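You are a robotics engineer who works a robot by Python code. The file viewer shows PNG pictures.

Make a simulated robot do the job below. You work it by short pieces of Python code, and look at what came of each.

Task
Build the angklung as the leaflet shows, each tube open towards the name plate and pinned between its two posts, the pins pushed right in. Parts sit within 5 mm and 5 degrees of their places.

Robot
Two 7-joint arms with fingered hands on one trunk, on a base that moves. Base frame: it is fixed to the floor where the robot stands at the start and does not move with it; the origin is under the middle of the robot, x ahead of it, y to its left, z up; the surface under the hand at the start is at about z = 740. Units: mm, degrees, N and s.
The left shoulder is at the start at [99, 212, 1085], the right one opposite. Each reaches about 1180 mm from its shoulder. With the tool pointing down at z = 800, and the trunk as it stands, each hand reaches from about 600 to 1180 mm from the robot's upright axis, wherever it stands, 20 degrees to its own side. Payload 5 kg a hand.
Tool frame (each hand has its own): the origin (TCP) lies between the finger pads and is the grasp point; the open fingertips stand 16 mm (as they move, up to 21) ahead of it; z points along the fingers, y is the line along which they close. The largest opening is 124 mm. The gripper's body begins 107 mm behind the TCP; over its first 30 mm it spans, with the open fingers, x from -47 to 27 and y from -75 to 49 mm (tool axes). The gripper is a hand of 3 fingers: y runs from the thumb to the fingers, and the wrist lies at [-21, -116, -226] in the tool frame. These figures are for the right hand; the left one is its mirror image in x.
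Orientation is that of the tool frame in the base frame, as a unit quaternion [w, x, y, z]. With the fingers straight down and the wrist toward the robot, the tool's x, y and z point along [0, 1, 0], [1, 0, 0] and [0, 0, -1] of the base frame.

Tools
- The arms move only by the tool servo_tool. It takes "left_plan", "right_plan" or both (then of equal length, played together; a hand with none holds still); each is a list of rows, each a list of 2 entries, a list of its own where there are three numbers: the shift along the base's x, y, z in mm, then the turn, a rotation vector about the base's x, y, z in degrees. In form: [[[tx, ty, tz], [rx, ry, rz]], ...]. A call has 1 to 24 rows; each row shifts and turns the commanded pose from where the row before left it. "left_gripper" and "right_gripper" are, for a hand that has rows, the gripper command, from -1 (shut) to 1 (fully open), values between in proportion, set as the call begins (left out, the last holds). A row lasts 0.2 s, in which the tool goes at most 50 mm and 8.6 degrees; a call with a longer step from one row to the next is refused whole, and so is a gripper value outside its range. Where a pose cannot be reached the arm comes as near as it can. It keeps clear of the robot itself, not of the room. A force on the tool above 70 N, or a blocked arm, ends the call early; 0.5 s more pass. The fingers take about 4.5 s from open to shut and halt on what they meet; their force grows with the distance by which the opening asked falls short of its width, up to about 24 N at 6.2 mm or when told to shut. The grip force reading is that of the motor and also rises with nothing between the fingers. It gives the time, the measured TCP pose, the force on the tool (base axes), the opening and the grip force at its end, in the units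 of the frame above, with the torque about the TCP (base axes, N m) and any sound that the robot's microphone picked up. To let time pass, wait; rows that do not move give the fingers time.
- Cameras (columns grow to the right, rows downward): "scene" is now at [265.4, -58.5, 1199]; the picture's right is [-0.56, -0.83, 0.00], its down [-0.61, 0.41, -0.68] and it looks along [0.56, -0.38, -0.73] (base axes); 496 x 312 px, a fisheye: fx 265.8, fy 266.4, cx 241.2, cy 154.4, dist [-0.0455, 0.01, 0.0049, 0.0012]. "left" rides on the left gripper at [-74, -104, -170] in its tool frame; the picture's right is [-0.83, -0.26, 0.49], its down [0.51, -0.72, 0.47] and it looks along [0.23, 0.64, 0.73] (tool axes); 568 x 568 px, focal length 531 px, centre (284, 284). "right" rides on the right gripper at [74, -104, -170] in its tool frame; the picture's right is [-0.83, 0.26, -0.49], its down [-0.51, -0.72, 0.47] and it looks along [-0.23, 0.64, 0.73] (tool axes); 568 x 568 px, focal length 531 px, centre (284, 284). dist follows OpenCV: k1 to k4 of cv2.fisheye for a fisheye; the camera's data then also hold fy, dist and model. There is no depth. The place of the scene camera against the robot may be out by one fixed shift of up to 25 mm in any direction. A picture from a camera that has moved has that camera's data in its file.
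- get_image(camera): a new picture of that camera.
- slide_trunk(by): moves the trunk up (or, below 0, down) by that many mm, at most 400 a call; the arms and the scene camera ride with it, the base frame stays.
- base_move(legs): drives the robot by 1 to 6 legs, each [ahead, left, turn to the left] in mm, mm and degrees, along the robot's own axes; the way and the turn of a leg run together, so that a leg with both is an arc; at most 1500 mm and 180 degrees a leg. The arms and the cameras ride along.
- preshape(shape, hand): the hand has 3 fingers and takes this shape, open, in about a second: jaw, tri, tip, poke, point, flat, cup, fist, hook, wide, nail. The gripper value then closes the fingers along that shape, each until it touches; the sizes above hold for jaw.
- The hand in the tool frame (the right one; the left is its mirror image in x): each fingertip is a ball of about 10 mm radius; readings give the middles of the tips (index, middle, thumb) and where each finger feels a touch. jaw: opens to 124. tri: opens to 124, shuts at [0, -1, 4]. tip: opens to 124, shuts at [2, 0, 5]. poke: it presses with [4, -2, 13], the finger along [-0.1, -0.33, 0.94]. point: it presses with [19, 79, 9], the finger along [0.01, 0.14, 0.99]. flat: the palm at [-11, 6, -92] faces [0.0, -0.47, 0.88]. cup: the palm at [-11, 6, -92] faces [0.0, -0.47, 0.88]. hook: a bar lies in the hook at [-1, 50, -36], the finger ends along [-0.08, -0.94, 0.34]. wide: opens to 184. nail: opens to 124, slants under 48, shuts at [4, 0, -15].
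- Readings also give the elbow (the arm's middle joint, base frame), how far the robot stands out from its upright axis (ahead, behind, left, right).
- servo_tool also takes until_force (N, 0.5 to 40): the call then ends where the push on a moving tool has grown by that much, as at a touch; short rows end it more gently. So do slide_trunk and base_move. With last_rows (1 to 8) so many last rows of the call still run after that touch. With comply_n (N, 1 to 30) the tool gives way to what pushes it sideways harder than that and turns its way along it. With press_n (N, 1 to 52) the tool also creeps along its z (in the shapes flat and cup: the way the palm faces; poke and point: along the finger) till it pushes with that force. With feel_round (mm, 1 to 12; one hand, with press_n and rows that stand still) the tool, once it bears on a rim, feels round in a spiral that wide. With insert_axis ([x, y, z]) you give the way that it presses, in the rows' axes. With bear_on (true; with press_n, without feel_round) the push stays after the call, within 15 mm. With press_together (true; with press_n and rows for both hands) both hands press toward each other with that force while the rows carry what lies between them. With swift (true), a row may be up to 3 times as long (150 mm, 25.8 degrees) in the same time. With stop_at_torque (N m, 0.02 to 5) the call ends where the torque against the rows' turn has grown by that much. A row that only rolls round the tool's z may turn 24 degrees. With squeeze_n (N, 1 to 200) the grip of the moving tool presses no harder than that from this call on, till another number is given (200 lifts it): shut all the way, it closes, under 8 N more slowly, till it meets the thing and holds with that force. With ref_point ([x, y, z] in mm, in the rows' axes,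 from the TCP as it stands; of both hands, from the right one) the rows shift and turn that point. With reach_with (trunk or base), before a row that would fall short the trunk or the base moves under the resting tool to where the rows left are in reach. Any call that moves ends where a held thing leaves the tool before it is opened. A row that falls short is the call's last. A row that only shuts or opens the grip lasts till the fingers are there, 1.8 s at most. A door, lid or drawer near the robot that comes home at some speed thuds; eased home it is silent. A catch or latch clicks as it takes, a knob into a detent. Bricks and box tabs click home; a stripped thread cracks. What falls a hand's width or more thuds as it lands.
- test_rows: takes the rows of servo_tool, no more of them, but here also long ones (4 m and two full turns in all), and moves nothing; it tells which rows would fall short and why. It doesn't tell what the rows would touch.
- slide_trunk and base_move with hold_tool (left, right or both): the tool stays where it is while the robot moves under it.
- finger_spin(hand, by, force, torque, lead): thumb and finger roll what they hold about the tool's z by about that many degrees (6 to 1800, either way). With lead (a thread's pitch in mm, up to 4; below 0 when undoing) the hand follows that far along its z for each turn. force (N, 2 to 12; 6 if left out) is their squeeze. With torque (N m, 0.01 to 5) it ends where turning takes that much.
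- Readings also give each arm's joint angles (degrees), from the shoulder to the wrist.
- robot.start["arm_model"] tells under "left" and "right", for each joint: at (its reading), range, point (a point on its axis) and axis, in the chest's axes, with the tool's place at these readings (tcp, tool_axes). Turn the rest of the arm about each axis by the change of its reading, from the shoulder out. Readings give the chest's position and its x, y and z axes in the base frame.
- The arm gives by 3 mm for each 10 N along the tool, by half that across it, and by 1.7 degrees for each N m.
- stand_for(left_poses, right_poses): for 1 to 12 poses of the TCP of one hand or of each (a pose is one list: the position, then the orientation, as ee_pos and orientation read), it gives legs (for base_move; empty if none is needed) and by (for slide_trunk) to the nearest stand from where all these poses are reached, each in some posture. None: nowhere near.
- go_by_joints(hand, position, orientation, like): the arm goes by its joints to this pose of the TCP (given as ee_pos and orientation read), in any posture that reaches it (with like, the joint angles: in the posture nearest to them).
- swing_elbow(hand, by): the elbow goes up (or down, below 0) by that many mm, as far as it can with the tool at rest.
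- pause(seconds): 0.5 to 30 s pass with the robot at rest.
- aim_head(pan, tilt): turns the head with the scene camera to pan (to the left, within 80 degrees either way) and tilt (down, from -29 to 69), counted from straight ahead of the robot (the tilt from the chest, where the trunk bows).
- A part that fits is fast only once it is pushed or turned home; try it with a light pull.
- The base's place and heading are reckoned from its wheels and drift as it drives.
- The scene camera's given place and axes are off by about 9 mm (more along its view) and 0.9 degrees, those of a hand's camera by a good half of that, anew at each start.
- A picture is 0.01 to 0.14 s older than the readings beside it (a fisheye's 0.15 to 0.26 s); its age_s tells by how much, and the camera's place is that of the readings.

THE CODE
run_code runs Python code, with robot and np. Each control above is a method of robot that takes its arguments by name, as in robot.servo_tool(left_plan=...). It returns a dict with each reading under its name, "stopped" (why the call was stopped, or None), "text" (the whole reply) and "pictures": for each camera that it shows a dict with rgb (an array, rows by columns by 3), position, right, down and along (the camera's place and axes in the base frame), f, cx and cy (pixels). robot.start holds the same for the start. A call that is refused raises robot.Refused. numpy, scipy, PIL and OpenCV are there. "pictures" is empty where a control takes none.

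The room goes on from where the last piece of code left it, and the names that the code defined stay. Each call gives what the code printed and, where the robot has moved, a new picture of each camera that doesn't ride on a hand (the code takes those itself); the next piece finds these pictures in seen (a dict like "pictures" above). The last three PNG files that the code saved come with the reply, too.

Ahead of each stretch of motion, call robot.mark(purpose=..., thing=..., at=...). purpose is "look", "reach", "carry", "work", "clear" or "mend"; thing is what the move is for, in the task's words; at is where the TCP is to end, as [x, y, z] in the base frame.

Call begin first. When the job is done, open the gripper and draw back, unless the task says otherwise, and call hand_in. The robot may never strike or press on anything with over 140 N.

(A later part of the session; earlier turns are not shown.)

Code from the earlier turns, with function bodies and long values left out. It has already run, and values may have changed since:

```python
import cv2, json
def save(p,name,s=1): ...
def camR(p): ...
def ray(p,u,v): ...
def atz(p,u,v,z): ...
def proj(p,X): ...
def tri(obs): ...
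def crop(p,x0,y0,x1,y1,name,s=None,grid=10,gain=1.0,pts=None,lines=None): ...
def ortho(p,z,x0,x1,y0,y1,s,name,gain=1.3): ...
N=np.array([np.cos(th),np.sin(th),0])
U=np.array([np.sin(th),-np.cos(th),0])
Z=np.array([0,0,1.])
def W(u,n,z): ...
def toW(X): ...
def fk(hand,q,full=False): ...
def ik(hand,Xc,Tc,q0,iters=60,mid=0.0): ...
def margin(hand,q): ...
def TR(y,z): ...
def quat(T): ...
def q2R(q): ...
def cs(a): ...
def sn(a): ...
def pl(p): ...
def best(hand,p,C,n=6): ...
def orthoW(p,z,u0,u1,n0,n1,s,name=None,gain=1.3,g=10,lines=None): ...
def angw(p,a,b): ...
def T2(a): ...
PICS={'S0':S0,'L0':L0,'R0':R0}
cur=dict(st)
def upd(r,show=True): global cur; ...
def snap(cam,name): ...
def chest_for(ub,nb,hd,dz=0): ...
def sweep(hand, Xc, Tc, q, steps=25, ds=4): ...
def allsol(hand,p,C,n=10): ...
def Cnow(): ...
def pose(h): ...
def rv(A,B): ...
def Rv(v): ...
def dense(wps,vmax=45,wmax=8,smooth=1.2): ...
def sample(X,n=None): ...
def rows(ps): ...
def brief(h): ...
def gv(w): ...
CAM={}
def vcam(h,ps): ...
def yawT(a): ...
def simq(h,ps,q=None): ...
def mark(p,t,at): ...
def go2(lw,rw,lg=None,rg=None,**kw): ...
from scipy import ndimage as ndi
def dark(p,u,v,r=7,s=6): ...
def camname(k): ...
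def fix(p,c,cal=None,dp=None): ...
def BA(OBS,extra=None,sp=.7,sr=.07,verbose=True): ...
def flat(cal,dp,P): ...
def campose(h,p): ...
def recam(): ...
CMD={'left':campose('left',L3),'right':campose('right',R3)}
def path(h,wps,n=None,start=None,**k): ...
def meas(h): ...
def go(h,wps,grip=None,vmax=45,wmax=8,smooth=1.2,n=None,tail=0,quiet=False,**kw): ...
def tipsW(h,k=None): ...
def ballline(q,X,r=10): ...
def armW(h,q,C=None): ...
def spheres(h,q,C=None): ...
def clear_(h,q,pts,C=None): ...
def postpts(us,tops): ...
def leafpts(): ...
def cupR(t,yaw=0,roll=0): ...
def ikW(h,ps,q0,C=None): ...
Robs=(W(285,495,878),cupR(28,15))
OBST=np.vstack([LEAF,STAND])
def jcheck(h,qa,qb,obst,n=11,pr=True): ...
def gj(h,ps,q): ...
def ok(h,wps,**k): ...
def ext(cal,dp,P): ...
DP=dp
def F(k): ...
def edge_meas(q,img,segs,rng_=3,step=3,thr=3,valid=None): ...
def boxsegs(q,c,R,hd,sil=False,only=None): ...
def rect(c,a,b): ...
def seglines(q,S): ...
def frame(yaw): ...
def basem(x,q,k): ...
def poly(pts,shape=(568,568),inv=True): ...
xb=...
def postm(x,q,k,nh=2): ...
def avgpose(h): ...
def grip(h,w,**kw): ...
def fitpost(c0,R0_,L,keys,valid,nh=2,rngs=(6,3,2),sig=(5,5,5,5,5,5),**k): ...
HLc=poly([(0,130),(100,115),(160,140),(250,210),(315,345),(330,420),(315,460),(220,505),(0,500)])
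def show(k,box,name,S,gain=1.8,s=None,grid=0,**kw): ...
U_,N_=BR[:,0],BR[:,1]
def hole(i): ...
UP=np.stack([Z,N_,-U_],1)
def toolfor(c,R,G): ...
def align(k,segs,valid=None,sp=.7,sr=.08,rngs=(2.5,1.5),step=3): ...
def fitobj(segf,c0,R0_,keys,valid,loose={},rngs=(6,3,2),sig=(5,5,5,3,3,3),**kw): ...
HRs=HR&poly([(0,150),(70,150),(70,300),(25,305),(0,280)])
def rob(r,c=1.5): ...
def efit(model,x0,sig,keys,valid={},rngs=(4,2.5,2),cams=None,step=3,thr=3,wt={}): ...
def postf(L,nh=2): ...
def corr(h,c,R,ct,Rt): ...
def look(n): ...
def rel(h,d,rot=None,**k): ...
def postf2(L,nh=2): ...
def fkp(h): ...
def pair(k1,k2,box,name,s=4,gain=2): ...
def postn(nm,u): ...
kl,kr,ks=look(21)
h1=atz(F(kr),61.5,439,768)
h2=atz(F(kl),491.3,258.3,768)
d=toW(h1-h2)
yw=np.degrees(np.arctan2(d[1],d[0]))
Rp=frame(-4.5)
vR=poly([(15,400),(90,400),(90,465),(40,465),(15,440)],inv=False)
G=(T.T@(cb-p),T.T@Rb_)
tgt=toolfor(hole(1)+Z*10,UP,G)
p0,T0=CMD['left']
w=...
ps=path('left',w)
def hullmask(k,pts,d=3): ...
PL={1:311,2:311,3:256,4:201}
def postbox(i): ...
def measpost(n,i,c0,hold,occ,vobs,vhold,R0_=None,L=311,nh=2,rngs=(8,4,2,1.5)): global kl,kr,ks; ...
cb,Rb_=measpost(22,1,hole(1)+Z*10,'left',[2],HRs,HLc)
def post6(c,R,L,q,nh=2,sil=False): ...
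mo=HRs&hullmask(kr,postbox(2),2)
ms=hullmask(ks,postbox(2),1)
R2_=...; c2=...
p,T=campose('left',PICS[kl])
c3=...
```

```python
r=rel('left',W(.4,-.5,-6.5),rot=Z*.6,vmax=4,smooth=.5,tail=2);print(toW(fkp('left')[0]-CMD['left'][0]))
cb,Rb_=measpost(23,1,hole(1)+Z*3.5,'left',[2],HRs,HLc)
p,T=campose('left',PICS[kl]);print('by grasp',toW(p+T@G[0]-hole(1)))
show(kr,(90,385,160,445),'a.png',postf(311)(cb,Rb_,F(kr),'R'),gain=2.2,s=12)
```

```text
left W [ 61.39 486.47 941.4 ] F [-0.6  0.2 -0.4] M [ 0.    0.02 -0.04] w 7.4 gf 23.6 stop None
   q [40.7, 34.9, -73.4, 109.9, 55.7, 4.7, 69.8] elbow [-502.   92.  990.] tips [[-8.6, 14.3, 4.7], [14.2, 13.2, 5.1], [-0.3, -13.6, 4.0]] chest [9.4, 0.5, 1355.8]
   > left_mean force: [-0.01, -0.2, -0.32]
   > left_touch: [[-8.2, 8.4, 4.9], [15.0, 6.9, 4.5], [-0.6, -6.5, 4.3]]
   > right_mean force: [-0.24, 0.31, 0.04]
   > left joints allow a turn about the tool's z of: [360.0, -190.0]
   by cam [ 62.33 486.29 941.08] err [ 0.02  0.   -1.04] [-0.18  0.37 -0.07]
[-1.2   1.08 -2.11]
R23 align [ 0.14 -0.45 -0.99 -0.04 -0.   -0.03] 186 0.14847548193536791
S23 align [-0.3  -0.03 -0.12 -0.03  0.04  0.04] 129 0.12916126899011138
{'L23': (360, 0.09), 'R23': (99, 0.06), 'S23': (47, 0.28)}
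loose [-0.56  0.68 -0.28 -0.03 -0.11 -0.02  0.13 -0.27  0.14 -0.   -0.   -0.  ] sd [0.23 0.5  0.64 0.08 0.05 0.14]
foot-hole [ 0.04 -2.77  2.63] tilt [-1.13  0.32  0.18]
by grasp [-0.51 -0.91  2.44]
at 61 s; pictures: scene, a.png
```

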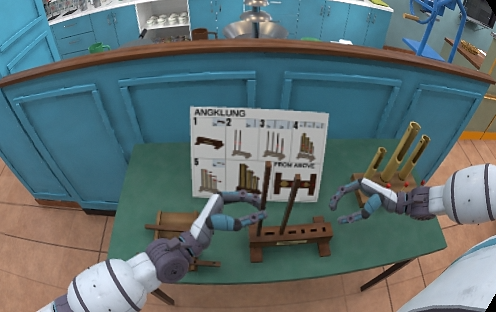

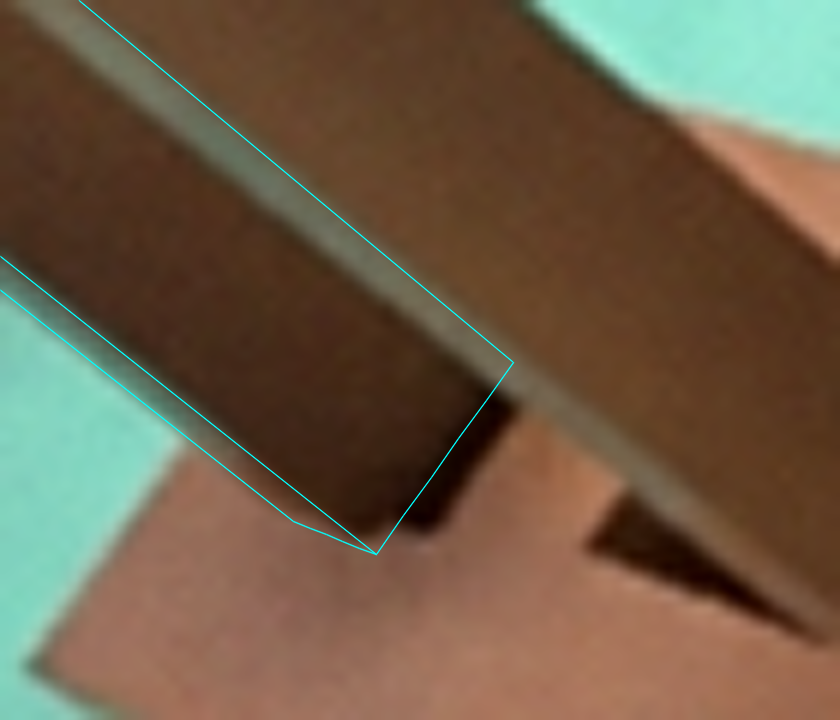

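```python
r=rel('left',W(.3,0,0),rot=U*1.1,vmax=4,smooth=0,tail=1)
cb,Rb_=measpost(24,1,hole(1)+Z*3,'left',[2],HRs,HLc)
show(kr,(90,385,160,445),'a.png',postf(311)(cb,Rb_,F(kr),'R'),gain=2.2,s=10)
e=cb-hole(1)
if np.abs(toW(e)[:2]).max()<1.0:
    r=rel('left',-Z*16-np.r_[e[:2],0]*.5,vmax=2,smooth=0,until_force=4)
    kl,kr,ks=look(25);show(kr,(90,385,160,445),'b.png',None,gain=2.4,s=10)
```

```text
left W [ 62.09 487.29 941.1 ] F [-0.2  0.2 -0.3] M [-0.    0.01  0.01] w 7.4 gf 24.2 stop None
   q [41.2, 35.0, -74.1, 109.7, 55.3, 5.9, 69.7] elbow [-501.   92.  992.] tips [[-8.6, 14.3, 4.7], [14.2, 13.2, 5.1], [-0.3, -13.6, 4.0]] chest [9.4, 0.5, 1355.8]
   > left_touch: [[-7.8, 8.3, 5.3], [15.4, 6.9, 3.6], [0.5, -5.8, 3.8]]
   > left joints allow a turn about the tool's z of: [360.0, -190.0]
   by cam [ 62.47 486.37 942.17] err [-0.14  0.08  0.06] [-0.28  0.45 -0.08]
R24 align [ 0.1  -0.47 -0.75 -0.06  0.   -0.03] 186 0.1754486675723526
S24 align [-0.2  -0.24 -0.49 -0.02  0.04  0.03] 126 0.12584345675333114
{'L24': (359, 0.07), 'R24': (85, 0.04), 'S24': (48, 0.36)}
loose [-0.62  0.51 -0.57  0.01 -0.15 -0.02  0.35 -0.27  0.3  -0.01 -0.01 -0.  ] sd [0.23 0.51 0.67 0.08 0.05 0.14]
foot-hole [ 0.39 -0.05  4.08] tilt [-0.12  0.29  0.21]
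left W [ 62.2  486.91 924.6 ] F [-0.1 -0.4  0.4] M [-0.02  0.06  0.  ] w 7.4 gf 23.7 stop None
   q [42.4, 34.8, -76.7, 107.7, 54.6, 8.5, 70.6] elbow [-504.  102.  993.] tips [[-8.6, 14.3, 4.7], [14.2, 13.2, 5.1], [-0.3, -13.6, 4.0]] chest [9.4, 0.4, 1355.8]
   > left_touch: [[-8.5, 8.2, 4.8], [14.6, 7.1, 3.5], [0.3, -6.0, 3.9]]
   > left joints allow a turn about the tool's z of: [360.0, -200.0]
   by cam [ 61.65 486.68 924.05] err [-0.77  0.38 -2.07] [-0.36  0.41 -0.15]
at 64 s; pictures: scene, a.png, b.png
```

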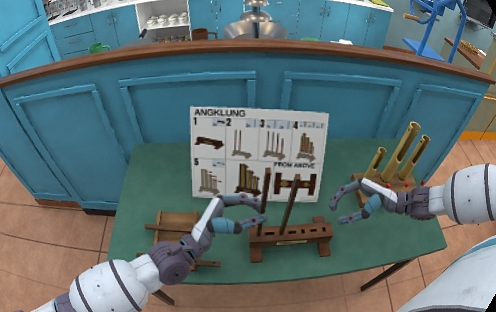

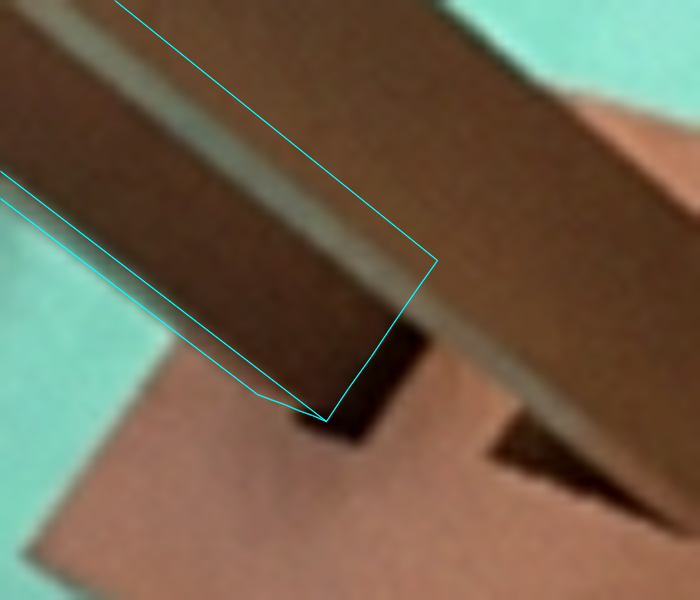

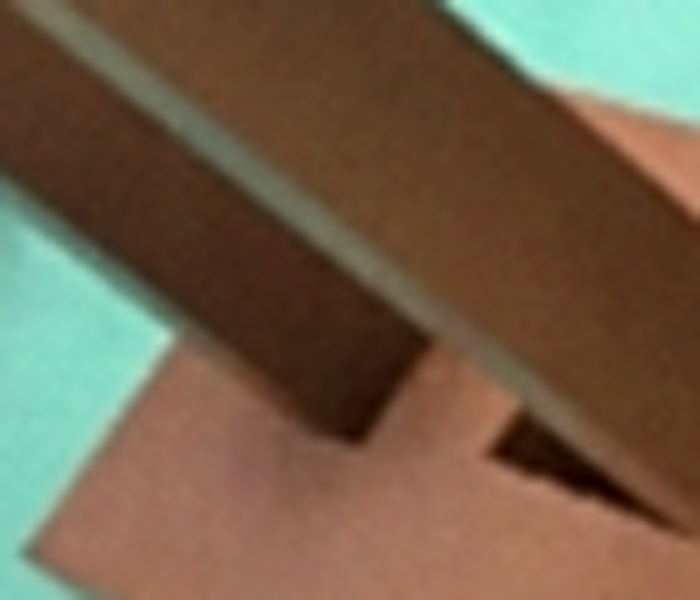

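```python
mark('work','second long post',CMD['left'][0]-Z*25)
r=rel('left',-Z*32,vmax=3,smooth=0,until_force=10)
kl,kr,ks=look(26)
cb,Rb_=fitobj(postf2(311),hole(1)-Z*37.5,UP,[kl],{kl:HLc},{},rngs=(8,4,2,1.5),thr=1.5);print(toW(cb-hole(1)),toW(rv(UP,Rb_)))
# where D and B lie now
DP['R21']=DP['R22']
print(toW(atz(F('R21'),18.5,483,768)),toW(atz(F('L21'),533,434.5,768)),toW(atz(F('L21'),418.7,219.3,768)),toW(atz(F('R21'),75.7,376.5,768)))
show(ks,(110,190,260,290),'a.png',None,s=8,grid=10)
POSTS=lambda ii:np.array([hole(i)+Z*z for i in ii for z in np.linspace(0,PL[i]-38,20)])
def sim(h,wps,obst,held=None,start=None,q=None,every=2,**k):
    ps=path(h,wps,start=start,**k);S=simq(h,ps,q);m=1e9
    for j,((p,T),(q,e,el)) in enumerate(zip(ps,S)):
        c=clear_(h,q,obst);ct=min(np.linalg.norm(obst-(p+T@np.array(a)),axis=1).min()-r_ for a,r_ in(((0,0,0),32),((0,30,-30),30),((0,-40,-35),22),((0,-45,-80),28),((0,35,-65),30)))
        ch=min(np.linalg.norm(obst-(p+T@a),axis=1).min() for a in held) if held is not None else 999
        m=min(m,c,ct)
        if j%every==0 or j==len(ps)-1: print(j,toW(p).round(),q.round(),'e',round(e),'el',el.round(),'arm',round(c),'fing',round(ct),'held',round(ch),'' if held is None else round(min((p+T@a)[2] for a in held)))
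    return S[-1][0]
OB2=np.vstack([OBST,POSTS([1,2])])
wR=[(W(285,470,960),Rv(rv(Robs[1],yawT(110))*.6)@Robs[1]),(W(235,440,1090),yawT(150)),(W(150,425,1135),yawT(170)),(W(-60,420,1135),yawT(174)),(W(-175,420,1010),yawT(174)),(W(-180,421,810),yawT(174))]
qD=sim('right',wR,OB2)
```

```text
left W [ 62.97 485.67 900.7 ] F [-0.2  0.3  2.4] M [0.01 0.01 0.03] w 7.2 gf 24.3 stop stopped in row 11 (left hand): the force on the tool changed by as much as was asked; the commanded pose now lies on the row's line, as far along as the tool got
   q [43.8, 34.3, -80.4, 104.5, 53.1, 12.9, 72.2] elbow [-500.  111.  995.] tips [[-8.6, 14.3, 4.7], [15.5, 14.2, 5.5], [-0.3, -13.6, 4.0]] chest [9.1, 0.6, 1355.7]
   > left_touch: [[-7.8, 7.8, 5.3], [14.4, 7.5, 4.8], [0.2, -6.1, 3.4]]
   > left joints allow a turn about the tool's z of: [360.0, -200.0]
   > stopped in row 11 (left hand): the force on the tool changed by as much as was asked; the commanded pose now lies on the row's line, as far along as the tool got
   by cam [ 63.08 484.92 900.61] err [ 0.66 -1.38  6.49] [ 0.08  0.1  -0.1 ]
{'L26': (262, 0.24)}
loose [] sd [0.54 1.77 0.44 0.52 0.05 0.27]
[  0.62   0.64 -28.36] [-3.73 11.75 28.2 ]
[-63.56 411.64 768.  ] [-129.31  404.04  768.  ] [-116.68  496.14  768.  ] [-102.16  518.43  768.  ]
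0 [285. 495. 878.] [ 51.  92. -94. 106.  31.  37.  95.] e 0 el [ 653.  229. 1332.] arm 123 fing 116 held 999 
2 [285. 491. 892.] [ 52.  93. -92. 106.  19.  38.  98.] e 0 el [ 654.  225. 1339.] arm 127 fing 122 held 999 
4 [285. 485. 912.] [ 54.  94. -88. 107.   3.  41. 101.] e 0 el [ 655.  221. 1349.] arm 139 fing 122 held 999 
6 [285. 479. 932.] [ 55.  95. -84. 109. -12.  44. 102.] e 0 el [ 657.  217. 1358.] arm 125 fing 118 held 999 
8 [285. 473. 952.] [ 57.  96. -80. 112. -25.  47. 103.] e 0 el [ 658.  212. 1366.] arm 132 fing 109 held 999 
10 [279. 467. 975.] [ 59.  96. -76. 114. -34.  54. 102.] e 0 el [ 657.  216. 1365.] arm 116 fing 97 held 999 
12 [ 269.  460. 1001.] [ 61.  94. -72. 116. -41.  63. 100.] e 0 el [ 653.  227. 1357.] arm 98 fing 86 held 999 
14 [ 259.  454. 1027.] [ 64.  91. -68. 119. -47.  71.  97.] e 0 el [ 649.  242. 1348.] arm 93 fing 80 held 999 
16 [ 249.  448. 1054.] [ 67.  89. -65. 122. -52.  80.  93.] e 0 el [ 642.  259. 1338.] arm 100 fing 81 held 999 
18 [ 239.  442. 1080.] [ 70.  86. -62. 126. -56.  87.  90.] e 0 el [ 634.  278. 1329.] arm 118 fing 85 held 999 
20 [ 195.  433. 1111.] [ 74.  77. -60. 129. -57.  96.  90.] e 0 el [ 602.  335. 1301.] arm 132 fing 62 held 999 
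22 [ 122.  424. 1135.] [ 79.  64. -60. 129. -56. 102.  95.] e 0 el [ 534.  415. 1268.] arm 151 fing 60 held 999 
24 [  33.  422. 1135.] [ 81.  51. -63. 126. -58. 100. 103.] e 0 el [ 450.  477. 1244.] arm 156 fing 67 held 999 
26 [ -54.  420. 1132.] [ 83.  40. -66. 120. -61.  99. 107.] e 0 el [ 361.  519. 1231.] arm 156 fing 119 held 999 
28 [-117.  420. 1073.] [ 81.  32. -70. 115. -68.  96. 106.] e 0 el [ 305.  527. 1198.] arm 107 fing 163 held 999 
30 [-172.  420. 1006.] [ 78.  26. -74. 108. -75.  93. 103.] e 0 el [ 257.  524. 1165.] arm 62 fing 206 held 999 
32 [-177.  420.  918.] [ 73.  25. -78. 103. -81.  90.  97.] e 0 el [ 255.  506. 1128.] arm 5 fing 211 held 999 
34 [-180.  421.  829.] [ 68.  24. -81.  97. -86.  86.  91.] e 0 el [ 250.  487. 1093.] arm -46 fing 212 held 999 
35 [-180.  421.  810.] [ 67.  24. -82.  95. -87.  85.  90.] e 0 el [ 247.  482. 1086.] arm -51 fing 202 held 999
at 67 s; pictures: scene, a.png
```

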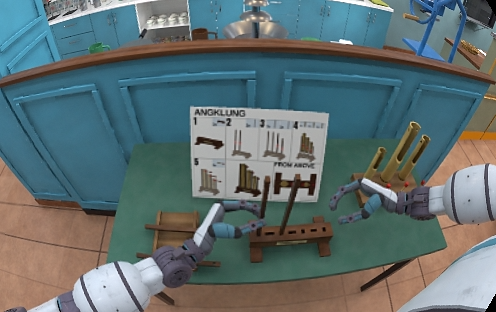

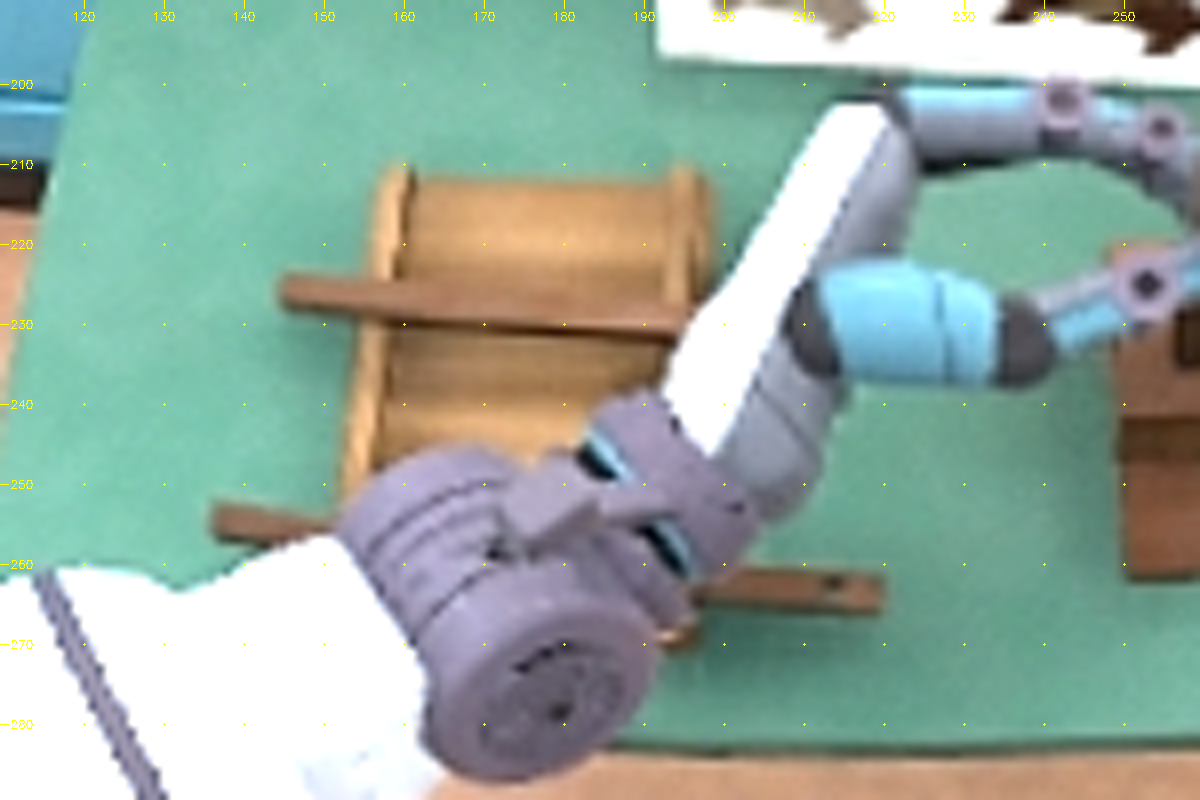

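```python
qn=np.array(cur['right_joint angles'])
hi=(W(190,430,1135),yawT(160))
s=[q for q in allsol('right',hi,Cnow(),30) if q[5]>0 and q[1]<90 and q[0]>60]
for tq in(-95,-110):
    qe=min(s,key=lambda q:abs(q[2]-tq));print(qe.round())
    jcheck('right',qn,qe,OB2,n=9)
    qD=sim('right',[(W(-50,420,1135),yawT(174)),(W(-175,420,1010),yawT(174)),(W(-185,422,767),yawT(174))],OB2,start=hi,q=qe)
tg=[hole(3),hole(4),hole(3)+Z*100,hole(4)+Z*100,hole(3)+Z*220]
def cupL(t,yaw=0,roll=0):
    T=TR(N,U*cs(t)-Z*sn(t));return Rv(Z*yaw)@T@Rv([0,0,roll])
for ps in[(W(40,380,890),cupL(20,25)),(W(50,380,880),cupL(25,35)),(W(60,370,880),cupL(25,45))]:
    c=vcam('left',ps);print(toW(ps[0]),toW(c['position']).round(),proj(c,tg).round().tolist())
    p,T=CMD['left'];w=[(p-U*50,T),(W(0,410,895),Rv(rv(T,ps[1])*.6)@T),ps]
    print(ok('left',w));sim('left',w,OB2,every=100)
```

```text
[109.  78. -95. 129. -52.  92.  87.]
[284. 495. 877.] [-0.85 -0.23 -0.47] [ 653.  229. 1332.] 108
[219. 491. 942.] [-0.83 -0.34 -0.44] [ 648.  240. 1323.] 42
[ 172.  471. 1000.] [-0.77 -0.44 -0.46] [ 643.  254. 1318.] -2
[ 143.  443. 1046.] [-0.68 -0.52 -0.52] [ 637.  268. 1316.] 0
[ 132.  416. 1078.] [-0.55 -0.55 -0.62] [ 631.  284. 1317.] 26
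[ 135.  396. 1096.] [-0.41 -0.52 -0.75] [ 624.  299. 1322.] 50
[ 148.  391. 1107.] [-0.27 -0.41 -0.87] [ 616.  314. 1332.] 59
[ 168.  403. 1118.] [-0.13 -0.23 -0.96] [ 609.  328. 1344.] 59
[ 190.  430. 1135.] [ 0. -0. -1.] [ 602.  340. 1361.] 61
0 [ 190.  430. 1135.] [109.  78. -95. 129. -52.  92.  87.] e 0 el [ 602.  340. 1361.] arm 152 fing 74 held 999 
2 [ 127.  427. 1135.] [109.  69. -94. 129. -51.  88.  91.] e 0 el [ 557.  400. 1366.] arm 149 fing 58 held 999 
4 [  37.  424. 1135.] [108.  56. -94. 126. -51.  84.  95.] e 0 el [ 477.  474. 1373.] arm 154 fing 65 held 999 
6 [ -49.  420. 1130.] [107.  44. -94. 121. -51.  82.  96.] e 0 el [ 385.  526. 1374.] arm 185 fing 115 held 999 
8 [-114.  420. 1071.] [103.  35. -97. 115. -56.  78.  96.] e 0 el [ 317.  550. 1345.] arm 172 fing 160 held 999 
10 [-172.  420. 1006.] [ 99.  27. -99. 108. -60.  74.  95.] e 0 el [ 255.  560. 1309.] arm 142 fing 206 held 999 
12 [-179.  421.  919.] [  93.   25. -103.  103.  -65.   71.   91.] e 0 el [ 239.  555. 1263.] arm 82 fing 212 held 999 
14 [-182.  421.  830.] [  87.   23. -106.   97.  -69.   68.   87.] e 0 el [ 222.  545. 1214.] arm 28 fing 212 held 999 
16 [-185.  422.  767.] [  83.   20. -108.   91.  -71.   66.   83.] e 0 el [ 207.  534. 1180.] arm -6 fing 186 held 999 
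[ 125.   77. -112.  129.  -50.   89.   85.]
[284. 495. 877.] [-0.85 -0.23 -0.47] [ 653.  229. 1332.] 108
[219. 490. 939.] [-0.83 -0.33 -0.44] [ 648.  241. 1323.] 42
[171. 472. 996.] [-0.77 -0.44 -0.46] [ 643.  255. 1317.] -3
[ 141.  445. 1041.] [-0.68 -0.51 -0.53] [ 636.  272. 1317.] -3
[ 128.  418. 1073.] [-0.56 -0.54 -0.63] [ 629.  288. 1321.] 23
[ 130.  399. 1093.] [-0.42 -0.51 -0.75] [ 621.  305. 1331.] 46
[ 144.  394. 1105.] [-0.28 -0.4  -0.87] [ 614.  319. 1345.] 56
[ 165.  404. 1116.] [-0.13 -0.23 -0.96] [ 607.  331. 1365.] 56
[ 190.  430. 1135.] [ 0. -0. -1.] [ 601.  339. 1388.] 61
0 [ 190.  430. 1135.] [ 125.   77. -112.  129.  -50.   89.   85.] e 0 el [ 601.  339. 1388.] arm 152 fing 74 held 999 
2 [ 127.  427. 1135.] [ 123.   68. -111.  129.  -49.   84.   87.] e 0 el [ 554.  398. 1410.] arm 149 fing 58 held 999 
4 [  37.  424. 1135.] [ 122.   55. -110.  126.  -47.   78.   89.] e 0 el [ 470.  470. 1434.] arm 154 fing 65 held 999 
6 [ -49.  420. 1130.] [ 119.   42. -108.  121.  -46.   75.   90.] e 0 el [ 376.  520. 1443.] arm 185 fing 115 held 999 
8 [-114.  420. 1071.] [ 114.   33. -109.  115.  -49.   70.   90.] e 0 el [ 303.  548. 1416.] arm 172 fing 160 held 999 
10 [-172.  420. 1006.] [ 109.   25. -111.  108.  -52.   66.   89.] e 0 el [ 236.  563. 1378.] arm 161 fing 206 held 999 
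12 [-179.  421.  919.] [ 102.   22. -115.  103.  -56.   62.   86.] e 0 el [ 214.  564. 1328.] arm 115 fing 212 held 999 
14 [-182.  421.  830.] [  96.   19. -117.   97.  -59.   59.   82.] e 0 el [ 194.  559. 1273.] arm 60 fing 212 held 999 
16 [-185.  422.  767.] [  91.   17. -119.   91.  -61.   58.   79.] e 0 el [ 178.  550. 1232.] arm 27 fing 186 held 999 
[ 40. 380. 890.] [ -39.  229. 1018.] [[381.0, 469.0], [445.0, 510.0], [490.0, 395.0], [558.0, 444.0], [669.0, 273.0]]
True
0 [ 63. 485. 901.] [ 44.  34. -80. 105.  53.  13.  72.] e 0 el [-502.  109.  995.] arm 66 fing -25 held 999 
7 [ 40. 380. 890.] [-16.  10. -30. 128.  22. -27.  49.] e 0 el [-217. -247.  923.] arm 137 fing 78 held 999 
[ 50. 380. 880.] [   8.  225. 1019.] [[424.0, 489.0], [500.0, 544.0], [543.0, 409.0], [630.0, 475.0], [754.0, 268.0]]
True
0 [ 63. 485. 901.] [ 44.  34. -80. 105.  53.  13.  72.] e 0 el [-502.  109.  995.] arm 66 fing -25 held 999 
8 [ 50. 380. 880.] [-25.  -3. -28. 128.   6. -27.  47.] e 0 el [ -97. -279.  957.] arm 137 fing 76 held 999 
[ 60. 370. 880.] [  46.  210. 1019.] [[433.0, 516.0], [512.0, 588.0], [559.0, 437.0], [654.0, 521.0], [785.0, 295.0]]
True
0 [ 63. 485. 901.] [ 44.  34. -80. 105.  53.  13.  72.] e 0 el [-502.  109.  995.] arm 66 fing -25 held 999 
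9 [ 60. 370. 880.] [-34. -14. -27. 127.   0. -18.  43.] e 0 el [   5. -301. 1019.] arm 149 fing 85 held 999
at 67 s; pictures: scene
```

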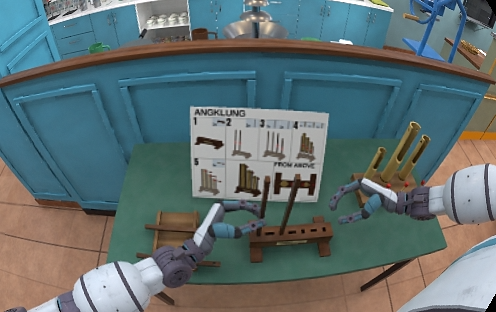

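```python
for ps in[(W(10,335,870),cupL(15,18)),(W(0,335,870),cupL(12,12)),(W(10,340,880),cupL(18,14)),(W(20,340,870),cupL(15,15,-15))]:
    c=vcam('left',ps);print(toW(ps[0]),toW(c['position']).round(),proj(c,tg+[hole(2),hole(1)]).round().tolist())
    p,T=CMD['left'];w=[(p-U*50,T),(W(-10,420,890),Rv(rv(T,ps[1])*.5)@T),ps]
    print(ok('left',w));sim('left',w,OB2,every=100)
wR=[(W(285,470,960),Rv(rv(Robs[1],yawT(110))*.6)@Robs[1]),(W(240,435,1090),yawT(150)),(W(150,415,1140),yawT(170)),(W(-60,415,1140),yawT(174)),(W(-110,420,1100),yawT(174))]
q1_=sim('right',wR,OB2,every=100);print(ok('right',wR))
hov=(W(-180,422,930),yawT(174))
s=[q for q in allsol('right',hov,Cnow(),30) if q[5]>0 and q[1]<90 and q[0]>60];qh=min(s,key=lambda q:abs(q[2]+134));print(qh.round())
jcheck('right',q1_,qh,OB2,n=7)
sim('right',[(W(-185,422,767),yawT(174))],OB2,start=hov,q=qh,every=1)
```

```text
[ 10. 335. 870.] [-97. 192. 985.] [[379.0, 407.0], [429.0, 441.0], [479.0, 338.0], [528.0, 379.0], [630.0, 234.0], [322.0, 369.0], [258.0, 326.0]]
True
0 [ 63. 485. 901.] [ 44.  34. -80. 105.  53.  13.  72.] e 0 el [-502.  109.  995.] arm 66 fing -25 held 999 
6 [ 10. 335. 870.] [-12.  27. -34. 126.  40. -14.  45.] e 0 el [-355. -243.  945.] arm 185 fing 130 held 999 
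[  0. 335. 870.] [-127.  203.  978.] [[356.0, 392.0], [402.0, 421.0], [454.0, 326.0], [495.0, 362.0], [596.0, 229.0], [304.0, 358.0], [243.0, 318.0]]
True
0 [ 63. 485. 901.] [ 44.  34. -80. 105.  53.  13.  72.] e 0 el [-502.  109.  995.] arm 66 fing -25 held 999 
6 [ -0. 335. 870.] [ -2.  37. -43. 124.  50.  -7.  46.] e 0 el [-449. -183.  962.] arm 185 fing 134 held 999 
[ 10. 340. 880.] [-100.  206. 1003.] [[373.0, 394.0], [425.0, 422.0], [468.0, 323.0], [519.0, 359.0], [614.0, 213.0], [314.0, 362.0], [246.0, 326.0]]
True
0 [ 63. 485. 901.] [ 44.  34. -80. 105.  53.  13.  72.] e 0 el [-502.  109.  995.] arm 66 fing -25 held 999 
6 [ 10. 340. 880.] [ -9.  29. -35. 128.  37. -20.  49.] e 0 el [-380. -219.  943.] arm 175 fing 124 held 999 
[ 20. 340. 870.] [ -94.  226. 1009.] [[390.0, 378.0], [436.0, 417.0], [507.0, 333.0], [551.0, 381.0], [705.0, 257.0], [337.0, 333.0], [277.0, 281.0]]
True
0 [ 63. 485. 901.] [ 44.  34. -80. 105.  53.  13.  72.] e 0 el [-502.  109.  995.] arm 66 fing -25 held 999 
6 [ 20. 340. 870.] [-13.  22. -32. 129.  31. -30.  63.] e 0 el [-323. -240.  934.] arm 173 fing 122 held 999 
0 [285. 495. 878.] [ 51.  92. -94. 106.  31.  37.  95.] e 0 el [ 653.  229. 1332.] arm 123 fing 116 held 999 
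28 [-110.  420. 1100.] [ 82.  33. -69. 116. -66.  97. 107.] e 0 el [ 309.  530. 1212.] arm 126 fing 159 held 999 
True
[ 118.   13. -134.  104.  -33.   50.   71.]
[-110.  420. 1100.] [ 0.  0. -1.] [ 309.  530. 1212.] 126
[-147.  385. 1082.] [-0.02 -0.08 -1.  ] [ 277.  546. 1244.] 136
[-174.  358. 1059.] [-0.03 -0.14 -0.99] [ 246.  557. 1280.] 142
[-190.  344. 1030.] [-0.02 -0.17 -0.99] [ 217.  564. 1318.] 150
[-197.  347.  996.] [-0.01 -0.16 -0.99] [ 191.  565. 1360.] 159
[-194.  373.  961.] [-0.01 -0.1  -0.99] [ 166.  562. 1403.] 159
[-180.  422.  930.] [ 0.  0. -1.] [ 144.  553. 1447.] 139
0 [-180.  422.  930.] [ 118.   13. -134.  104.  -33.   50.   71.] e 0 el [ 144.  553. 1447.] arm 139 fing 214 held 999 
1 [-181.  422.  912.] [ 117.   12. -134.  103.  -34.   49.   70.] e 0 el [ 139.  555. 1434.] arm 137 fing 214 held 999 
2 [-182.  422.  870.] [ 113.   11. -135.  100.  -35.   48.   69.] e 0 el [ 128.  558. 1403.] arm 135 fing 215 held 999 
3 [-183.  422.  827.] [ 109.   10. -137.   96.  -36.   46.   67.] e 0 el [ 117.  559. 1370.] arm 113 fing 210 held 999 
4 [-184.  422.  785.] [ 105.    8. -137.   93.  -37.   45.   66.] e 0 el [ 107.  557. 1336.] arm 91 fing 192 held 999 
5 [-185.  422.  767.] [ 103.    8. -138.   91.  -37.   45.   65.] e 0 el [ 103.  556. 1321.] arm 83 fing 186 held 999
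at 67 s; pictures: scene
```

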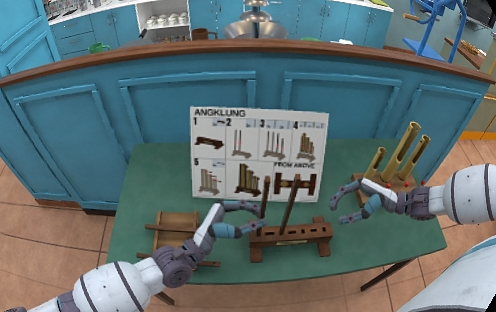

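```python
def go2(lw,rw,lg=None,rg=None,pad=True,**kw):
    A=rows(path('left',lw));B=rows(path('right',rw));n=max(len(A),len(B));z=[[0,0,0],[0,0,0]]
    if pad: A+=[z]*(n-len(A));B+=[z]*(n-len(B))
    else: A=rows(path('left',lw,n=n));B=rows(path('right',rw,n=n))
    while A:
        d=dict(left_plan=A[:24],right_plan=B[:24]);A=A[24:];B=B[24:]
        if lg is not None:d['left_gripper']=lg
        if rg is not None:d['right_gripper']=rg
        r=upd(robot.servo_tool(**d,**kw),False)
        if r['stopped'] or 'out of reach' in r['text']:break
    bad=r['stopped'] or 'out of reach' in r['text']
    CMD['left']=meas('left') if bad else lw[-1];CMD['right']=meas('right') if bad else rw[-1]
    brief('left');brief('right');return r
Lobs=(W(0,335,870),cupL(12,12))
p,T=CMD['left'];wL=[(p-U*55,T),(W(-10,420,890),Rv(rv(T,Lobs[1])*.5)@T),Lobs]
mark('clear','second long post',Lobs[0])
grip('left',28)
mark('reach','middle-length post',W(-185,422,767))
wR1=[(W(290,470,965),Rv(rv(Robs[1],yawT(110))*.55)@Robs[1]),(W(240,435,1095),yawT(140)),(W(150,415,1140),yawT(158))]
print(len(path('right',wR1)));sim('right',wR1,OB2,every=4)
if ok('right',wR1) and ok('left',wL):
    r=go2(wL,wR1,rg=gv(30))
    kl,kr,ks=look(27);save(PICS[kl],'a.png',2);save(PICS[kr],'b.png',2)
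    q1_=sim('right',wR[3:],OB2,every=2)
```

```text
left W [ 62.94 485.77 900.3 ] F [-0.4  0.7  0.7] M [-0.04  0.01  0.04] w 26.3 gf 0.2 stop None
   q [43.8, 34.3, -80.4, 104.5, 53.2, 12.9, 72.2] elbow [-500.  111.  995.] tips [[-9.3, 23.8, 5.5], [16.7, 24.3, 5.4], [-0.8, -25.0, 4.4]] chest [9.2, 0.5, 1355.8]
   > left_mean force: [0.12, 0.11, 0.67]
   > right_mean force: [-0.01, -0.04, 0.27]
   > left joints allow a turn about the tool's z of: [360.0, -200.0]
22
0 [285. 495. 878.] [ 51.  92. -94. 106.  31.  37.  95.] e 0 el [ 653.  229. 1332.] arm 123 fing 116 held 999 
4 [287. 484. 916.] [ 54.  94. -88. 107.   4.  41. 101.] e 0 el [ 656.  218. 1353.] arm 141 fing 124 held 999 
8 [290. 471. 961.] [ 57.  97. -79. 112. -23.  48. 104.] e 0 el [ 659.  207. 1373.] arm 134 fing 114 held 999 
12 [ 271.  457. 1014.] [ 61.  95. -71. 117. -40.  62. 101.] e 0 el [ 656.  218. 1368.] arm 105 fing 89 held 999 
16 [ 251.  442. 1068.] [ 66.  92. -63. 124. -52.  77.  96.] e 0 el [ 649.  242. 1352.] arm 112 fing 87 held 999 
20 [ 166.  419. 1132.] [ 74.  75. -57. 131. -55.  94.  99.] e 0 el [ 594.  347. 1295.] arm 149 fing 68 held 999 
21 [ 150.  415. 1140.] [ 76.  72. -57. 131. -55.  95. 100.] e 0 el [ 578.  368. 1287.] arm 158 fing 72 held 999 
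left W [ -2.48 339.15 867.1 ] F [0.5 0.4 0.2] M [-0.02  0.03  0.03] w 26.5 gf 0.0 stop None
   q [-0.7, 37.9, -44.5, 123.1, 44.1, -6.2, 53.1] elbow [-453. -176.  962.] tips [[-8.4, 23.8, 5.5], [16.7, 24.3, 5.4], [-0.8, -25.0, 4.4]] chest [9.0, 0.4, 1355.7]
   > left joints allow a turn about the tool's z of: [300.0, -150.0]
   > right joints allow a turn about the tool's z of: [60.0, -100.0]
right W [ 151.42  413.76 1138.9 ] F [ 0.2  0.1 -0.2] M [-0.04  0.05  0.01] w 30.9 gf 0.0 stop None
   q [76.1, 72.2, -57.1, 131.7, -54.9, 95.2, 100.0] elbow [ 578.  367. 1289.] tips [[7.6, 24.3, 4.8], [-15.3, 23.6, 5.0], [-0.3, -25.8, 2.6]] chest [9.0, 0.4, 1355.7]
   > left joints allow a turn about the tool's z of: [300.0, -150.0]
   > right joints allow a turn about the tool's z of: [60.0, -100.0]
0 [ 150.  415. 1140.] [ 76.  72. -57. 131. -55.  95. 100.] e 0 el [ 578.  368. 1287.] arm 158 fing 72 held 999 
2 [  94.  415. 1140.] [ 78.  63. -59. 130. -56.  96. 104.] e 0 el [ 526.  422. 1262.] arm 159 fing 74 held 999 
4 [  13.  415. 1140.] [ 81.  49. -62. 126. -59.  98. 108.] e 0 el [ 437.  485. 1238.] arm 169 fing 83 held 999 
6 [ -66.  416. 1133.] [ 83.  38. -65. 120. -62.  99. 109.] e 0 el [ 348.  523. 1225.] arm 150 fing 131 held 999 
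8 [-110.  420. 1100.] [ 82.  33. -68. 116. -66.  98. 108.] e 0 el [ 308.  529. 1207.] arm 123 fing 159 held 999
at 73 s; pictures: scene, a.png, b.png
```

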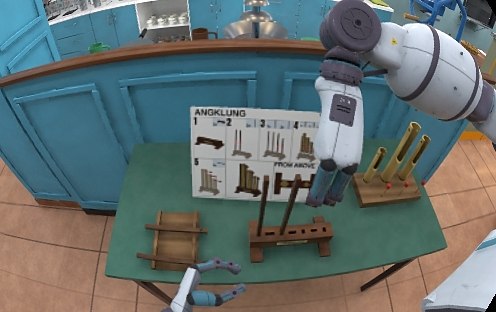

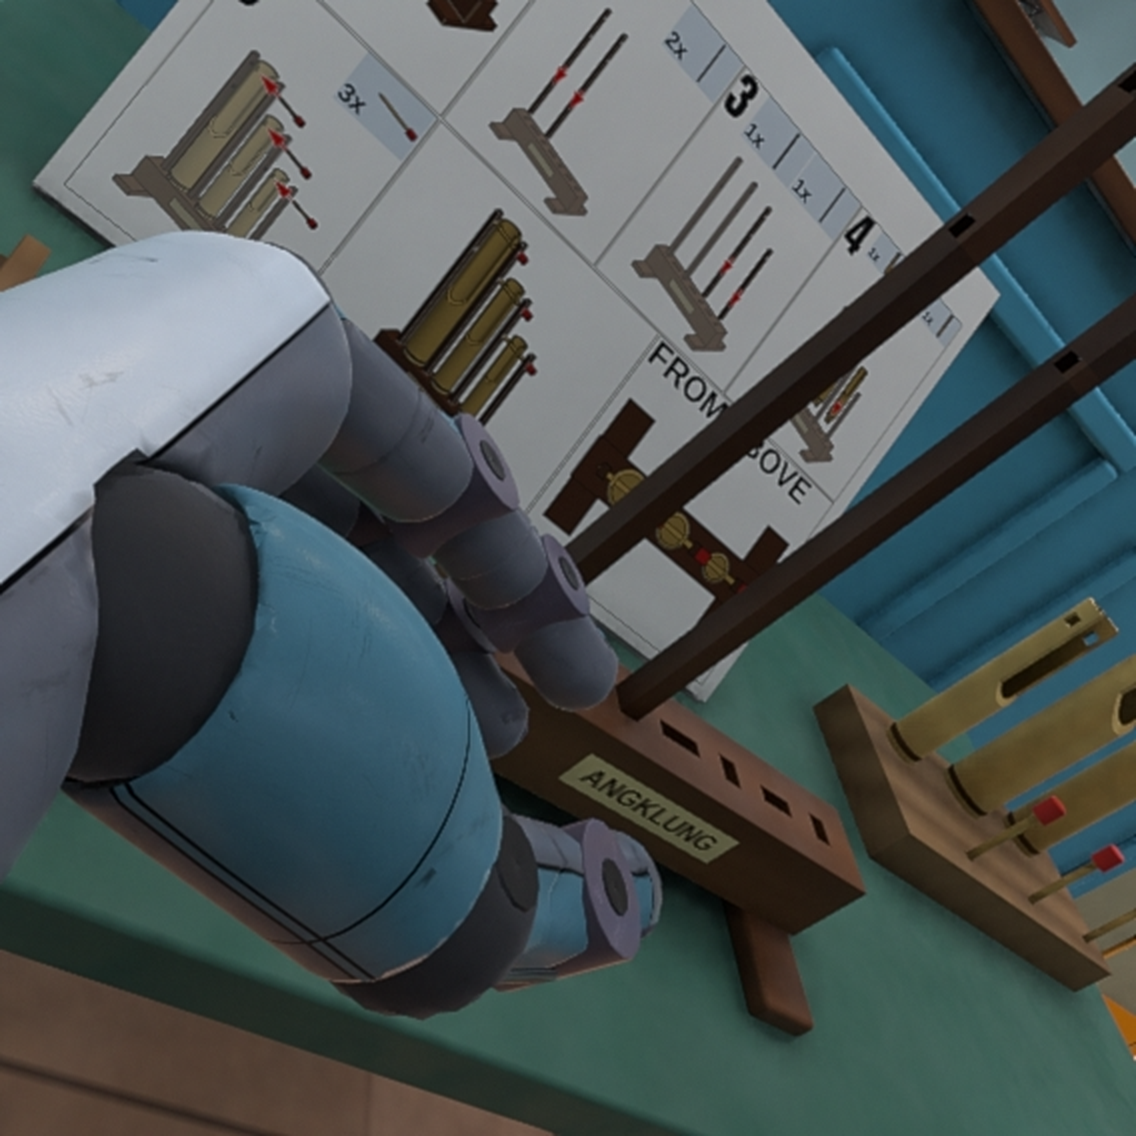

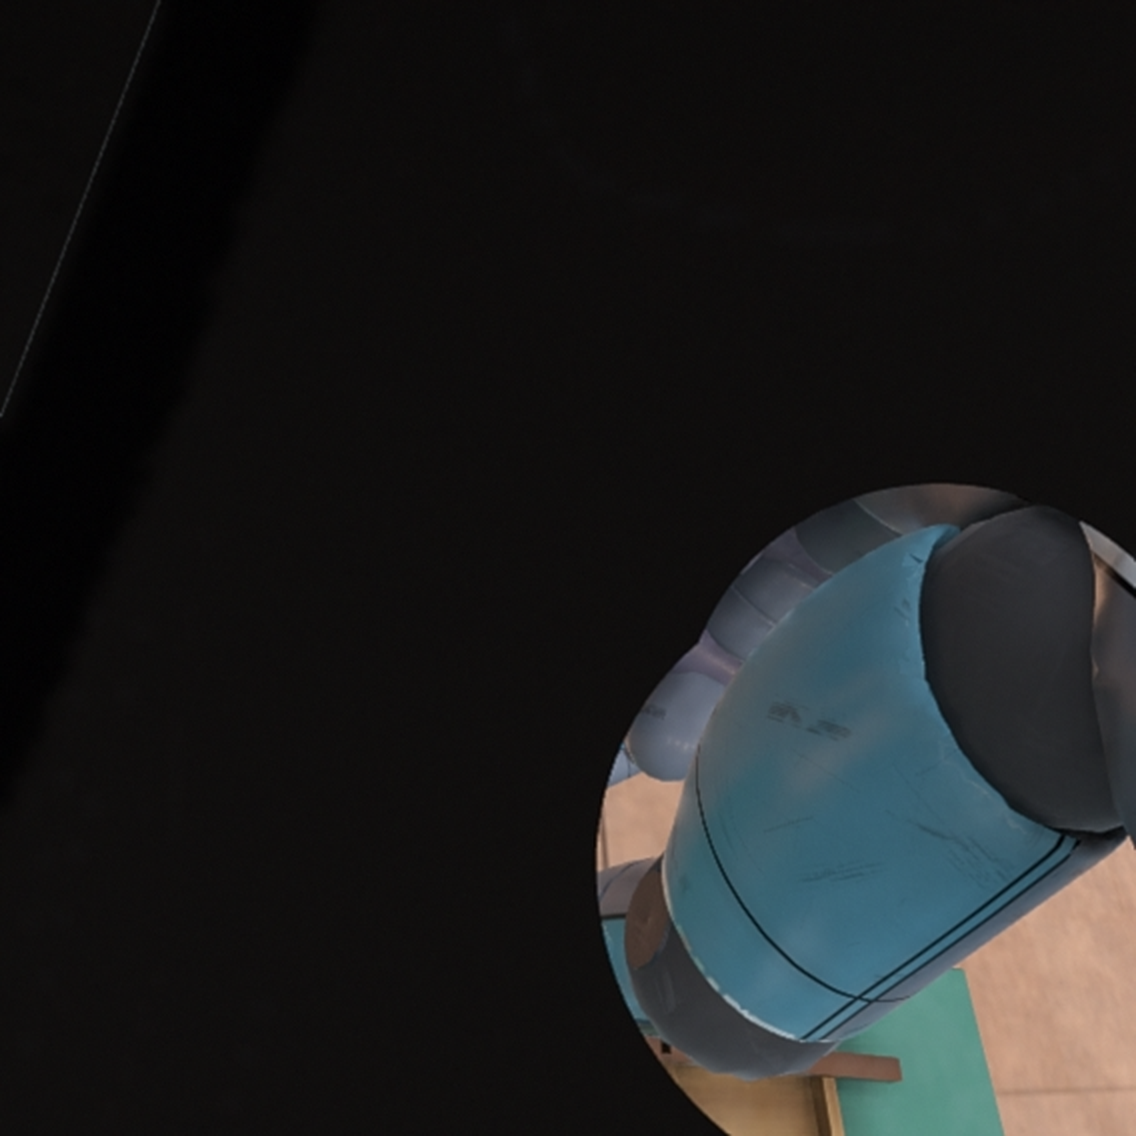

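```python
def fing(p,T,obst): return min(np.linalg.norm(obst-(p+T@np.array(a)),axis=1).min()-r_ for a,r_ in(((0,0,0),32),((0,30,-30),30),((0,-40,-35),22),((0,-45,-80),28),((0,35,-65),30)))
def camgap(h,q):
    X,T,S,E,Wr=armW(h,q);c=X+T@CAM[h][0];return min(np.linalg.norm(c-a)-r_ for a,r_ in spheres(h,q)[6:15])
def jcheck(h,qa,qb,obst,n=11,held=None):
    for t in np.linspace(0,1,n):
        q=qa+(qb-qa)*t;X,T,S,E,Wr=armW(h,q)
        print(toW(X).round(),toW(T[:,2]),toW(E).round(),'arm',round(clear_(h,q,obst)),'fing',round(fing(X,T,obst)),'cam',round(camgap(h,q)),*([] if held is None else ['held',round(min(np.linalg.norm(obst-(X+T@a),axis=1).min() for a in held)),round(min((X+T@a)[2] for a in held))]))
qn=np.array(cur['right_joint angles'])
for hov,tq in(((W(-180,422,930),yawT(174)),-134),((W(-180,422,860),yawT(174)),-136)):
    s=[q for q in allsol('right',hov,Cnow(),30) if q[5]>0 and q[1]<90 and q[0]>60];qh=min(s,key=lambda q:abs(q[2]-tq));print(qh.round())
    jcheck('right',qn,qh,OB2,n=11)
align(ks,basem(xb,0,0),hullmask(ks,postbox(1),1)&hullmask(ks,postbox(2),1),rngs=(1.2,1),step=1.5,sp=1.5,sr=.15)
orthoW(F(ks),768,-330,-30,380,560,4,'a.png',g=20)
```

```text
[ 118.   13. -134.  104.  -33.   50.   71.]
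[ 150.  414. 1140.] [-0.  0. -1.] [ 579.  366. 1288.] arm 158 fing 72 cam -18
[  94.  411. 1127.] [-0.09 -0.07 -0.99] [ 546.  405. 1277.] arm 149 fing 69 cam -9
[  40.  405. 1115.] [-0.14 -0.14 -0.98] [ 508.  441. 1274.] arm 139 fing 63 cam 1
[ -10.  396. 1103.] [-0.18 -0.2  -0.96] [ 467.  474. 1279.] arm 130 fing 75 cam 10
[ -55.  385. 1088.] [-0.18 -0.24 -0.95] [ 423.  503. 1289.] arm 118 fing 107 cam 18
[ -94.  374. 1069.] [-0.17 -0.27 -0.95] [ 377.  527. 1306.] arm 104 fing 134 cam 26
[-127.  367. 1046.] [-0.15 -0.27 -0.95] [ 330.  545. 1328.] arm 104 fing 161 cam 34
[-152.  365. 1018.] [-0.12 -0.24 -0.96] [ 283.  557. 1354.] arm 112 fing 185 cam 42
[-169.  372.  988.] [-0.08 -0.19 -0.98] [ 236.  563. 1383.] arm 122 fing 202 cam 49
[-178.  390.  957.] [-0.04 -0.11 -0.99] [ 190.  561. 1414.] arm 131 fing 212 cam 57
[-180.  422.  930.] [ 0.  0. -1.] [ 145.  553. 1447.] arm 139 fing 213 cam 64
[ 112.   10. -136.   99.  -34.   47.   68.]
[ 150.  414. 1140.] [-0.  0. -1.] [ 579.  366. 1288.] arm 158 fing 72 cam -18
[  92.  411. 1121.] [-0.09 -0.08 -0.99] [ 544.  406. 1274.] arm 144 fing 65 cam -8
[  37.  405. 1104.] [-0.15 -0.16 -0.98] [ 505.  442. 1268.] arm 126 fing 53 cam 2
[ -16.  395. 1085.] [-0.18 -0.23 -0.96] [ 462.  475. 1268.] arm 112 fing 69 cam 12
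[ -62.  383. 1063.] [-0.19 -0.28 -0.94] [ 417.  504. 1274.] arm 89 fing 98 cam 21
[-103.  372. 1036.] [-0.18 -0.3  -0.94] [ 369.  528. 1285.] arm 73 fing 131 cam 29
[-135.  363. 1005.] [-0.15 -0.3  -0.94] [ 320.  546. 1302.] arm 78 fing 164 cam 38
[-159.  360.  969.] [-0.12 -0.27 -0.96] [ 270.  559. 1322.] arm 94 fing 191 cam 46
[-174.  367.  931.] [-0.08 -0.21 -0.97] [ 220.  565. 1346.] arm 102 fing 207 cam 54
[-181.  387.  893.] [-0.04 -0.12 -0.99] [ 171.  564. 1372.] arm 114 fing 214 cam 62
[-180.  422.  860.] [ 0.  0. -1.] [ 124.  558. 1399.] arm 130 fing 213 cam 69
S27 align [-0.01  0.54  0.24  0.04 -0.01  0.02] 128 0.14573904104043967
at 73 s; pictures: a.png
```

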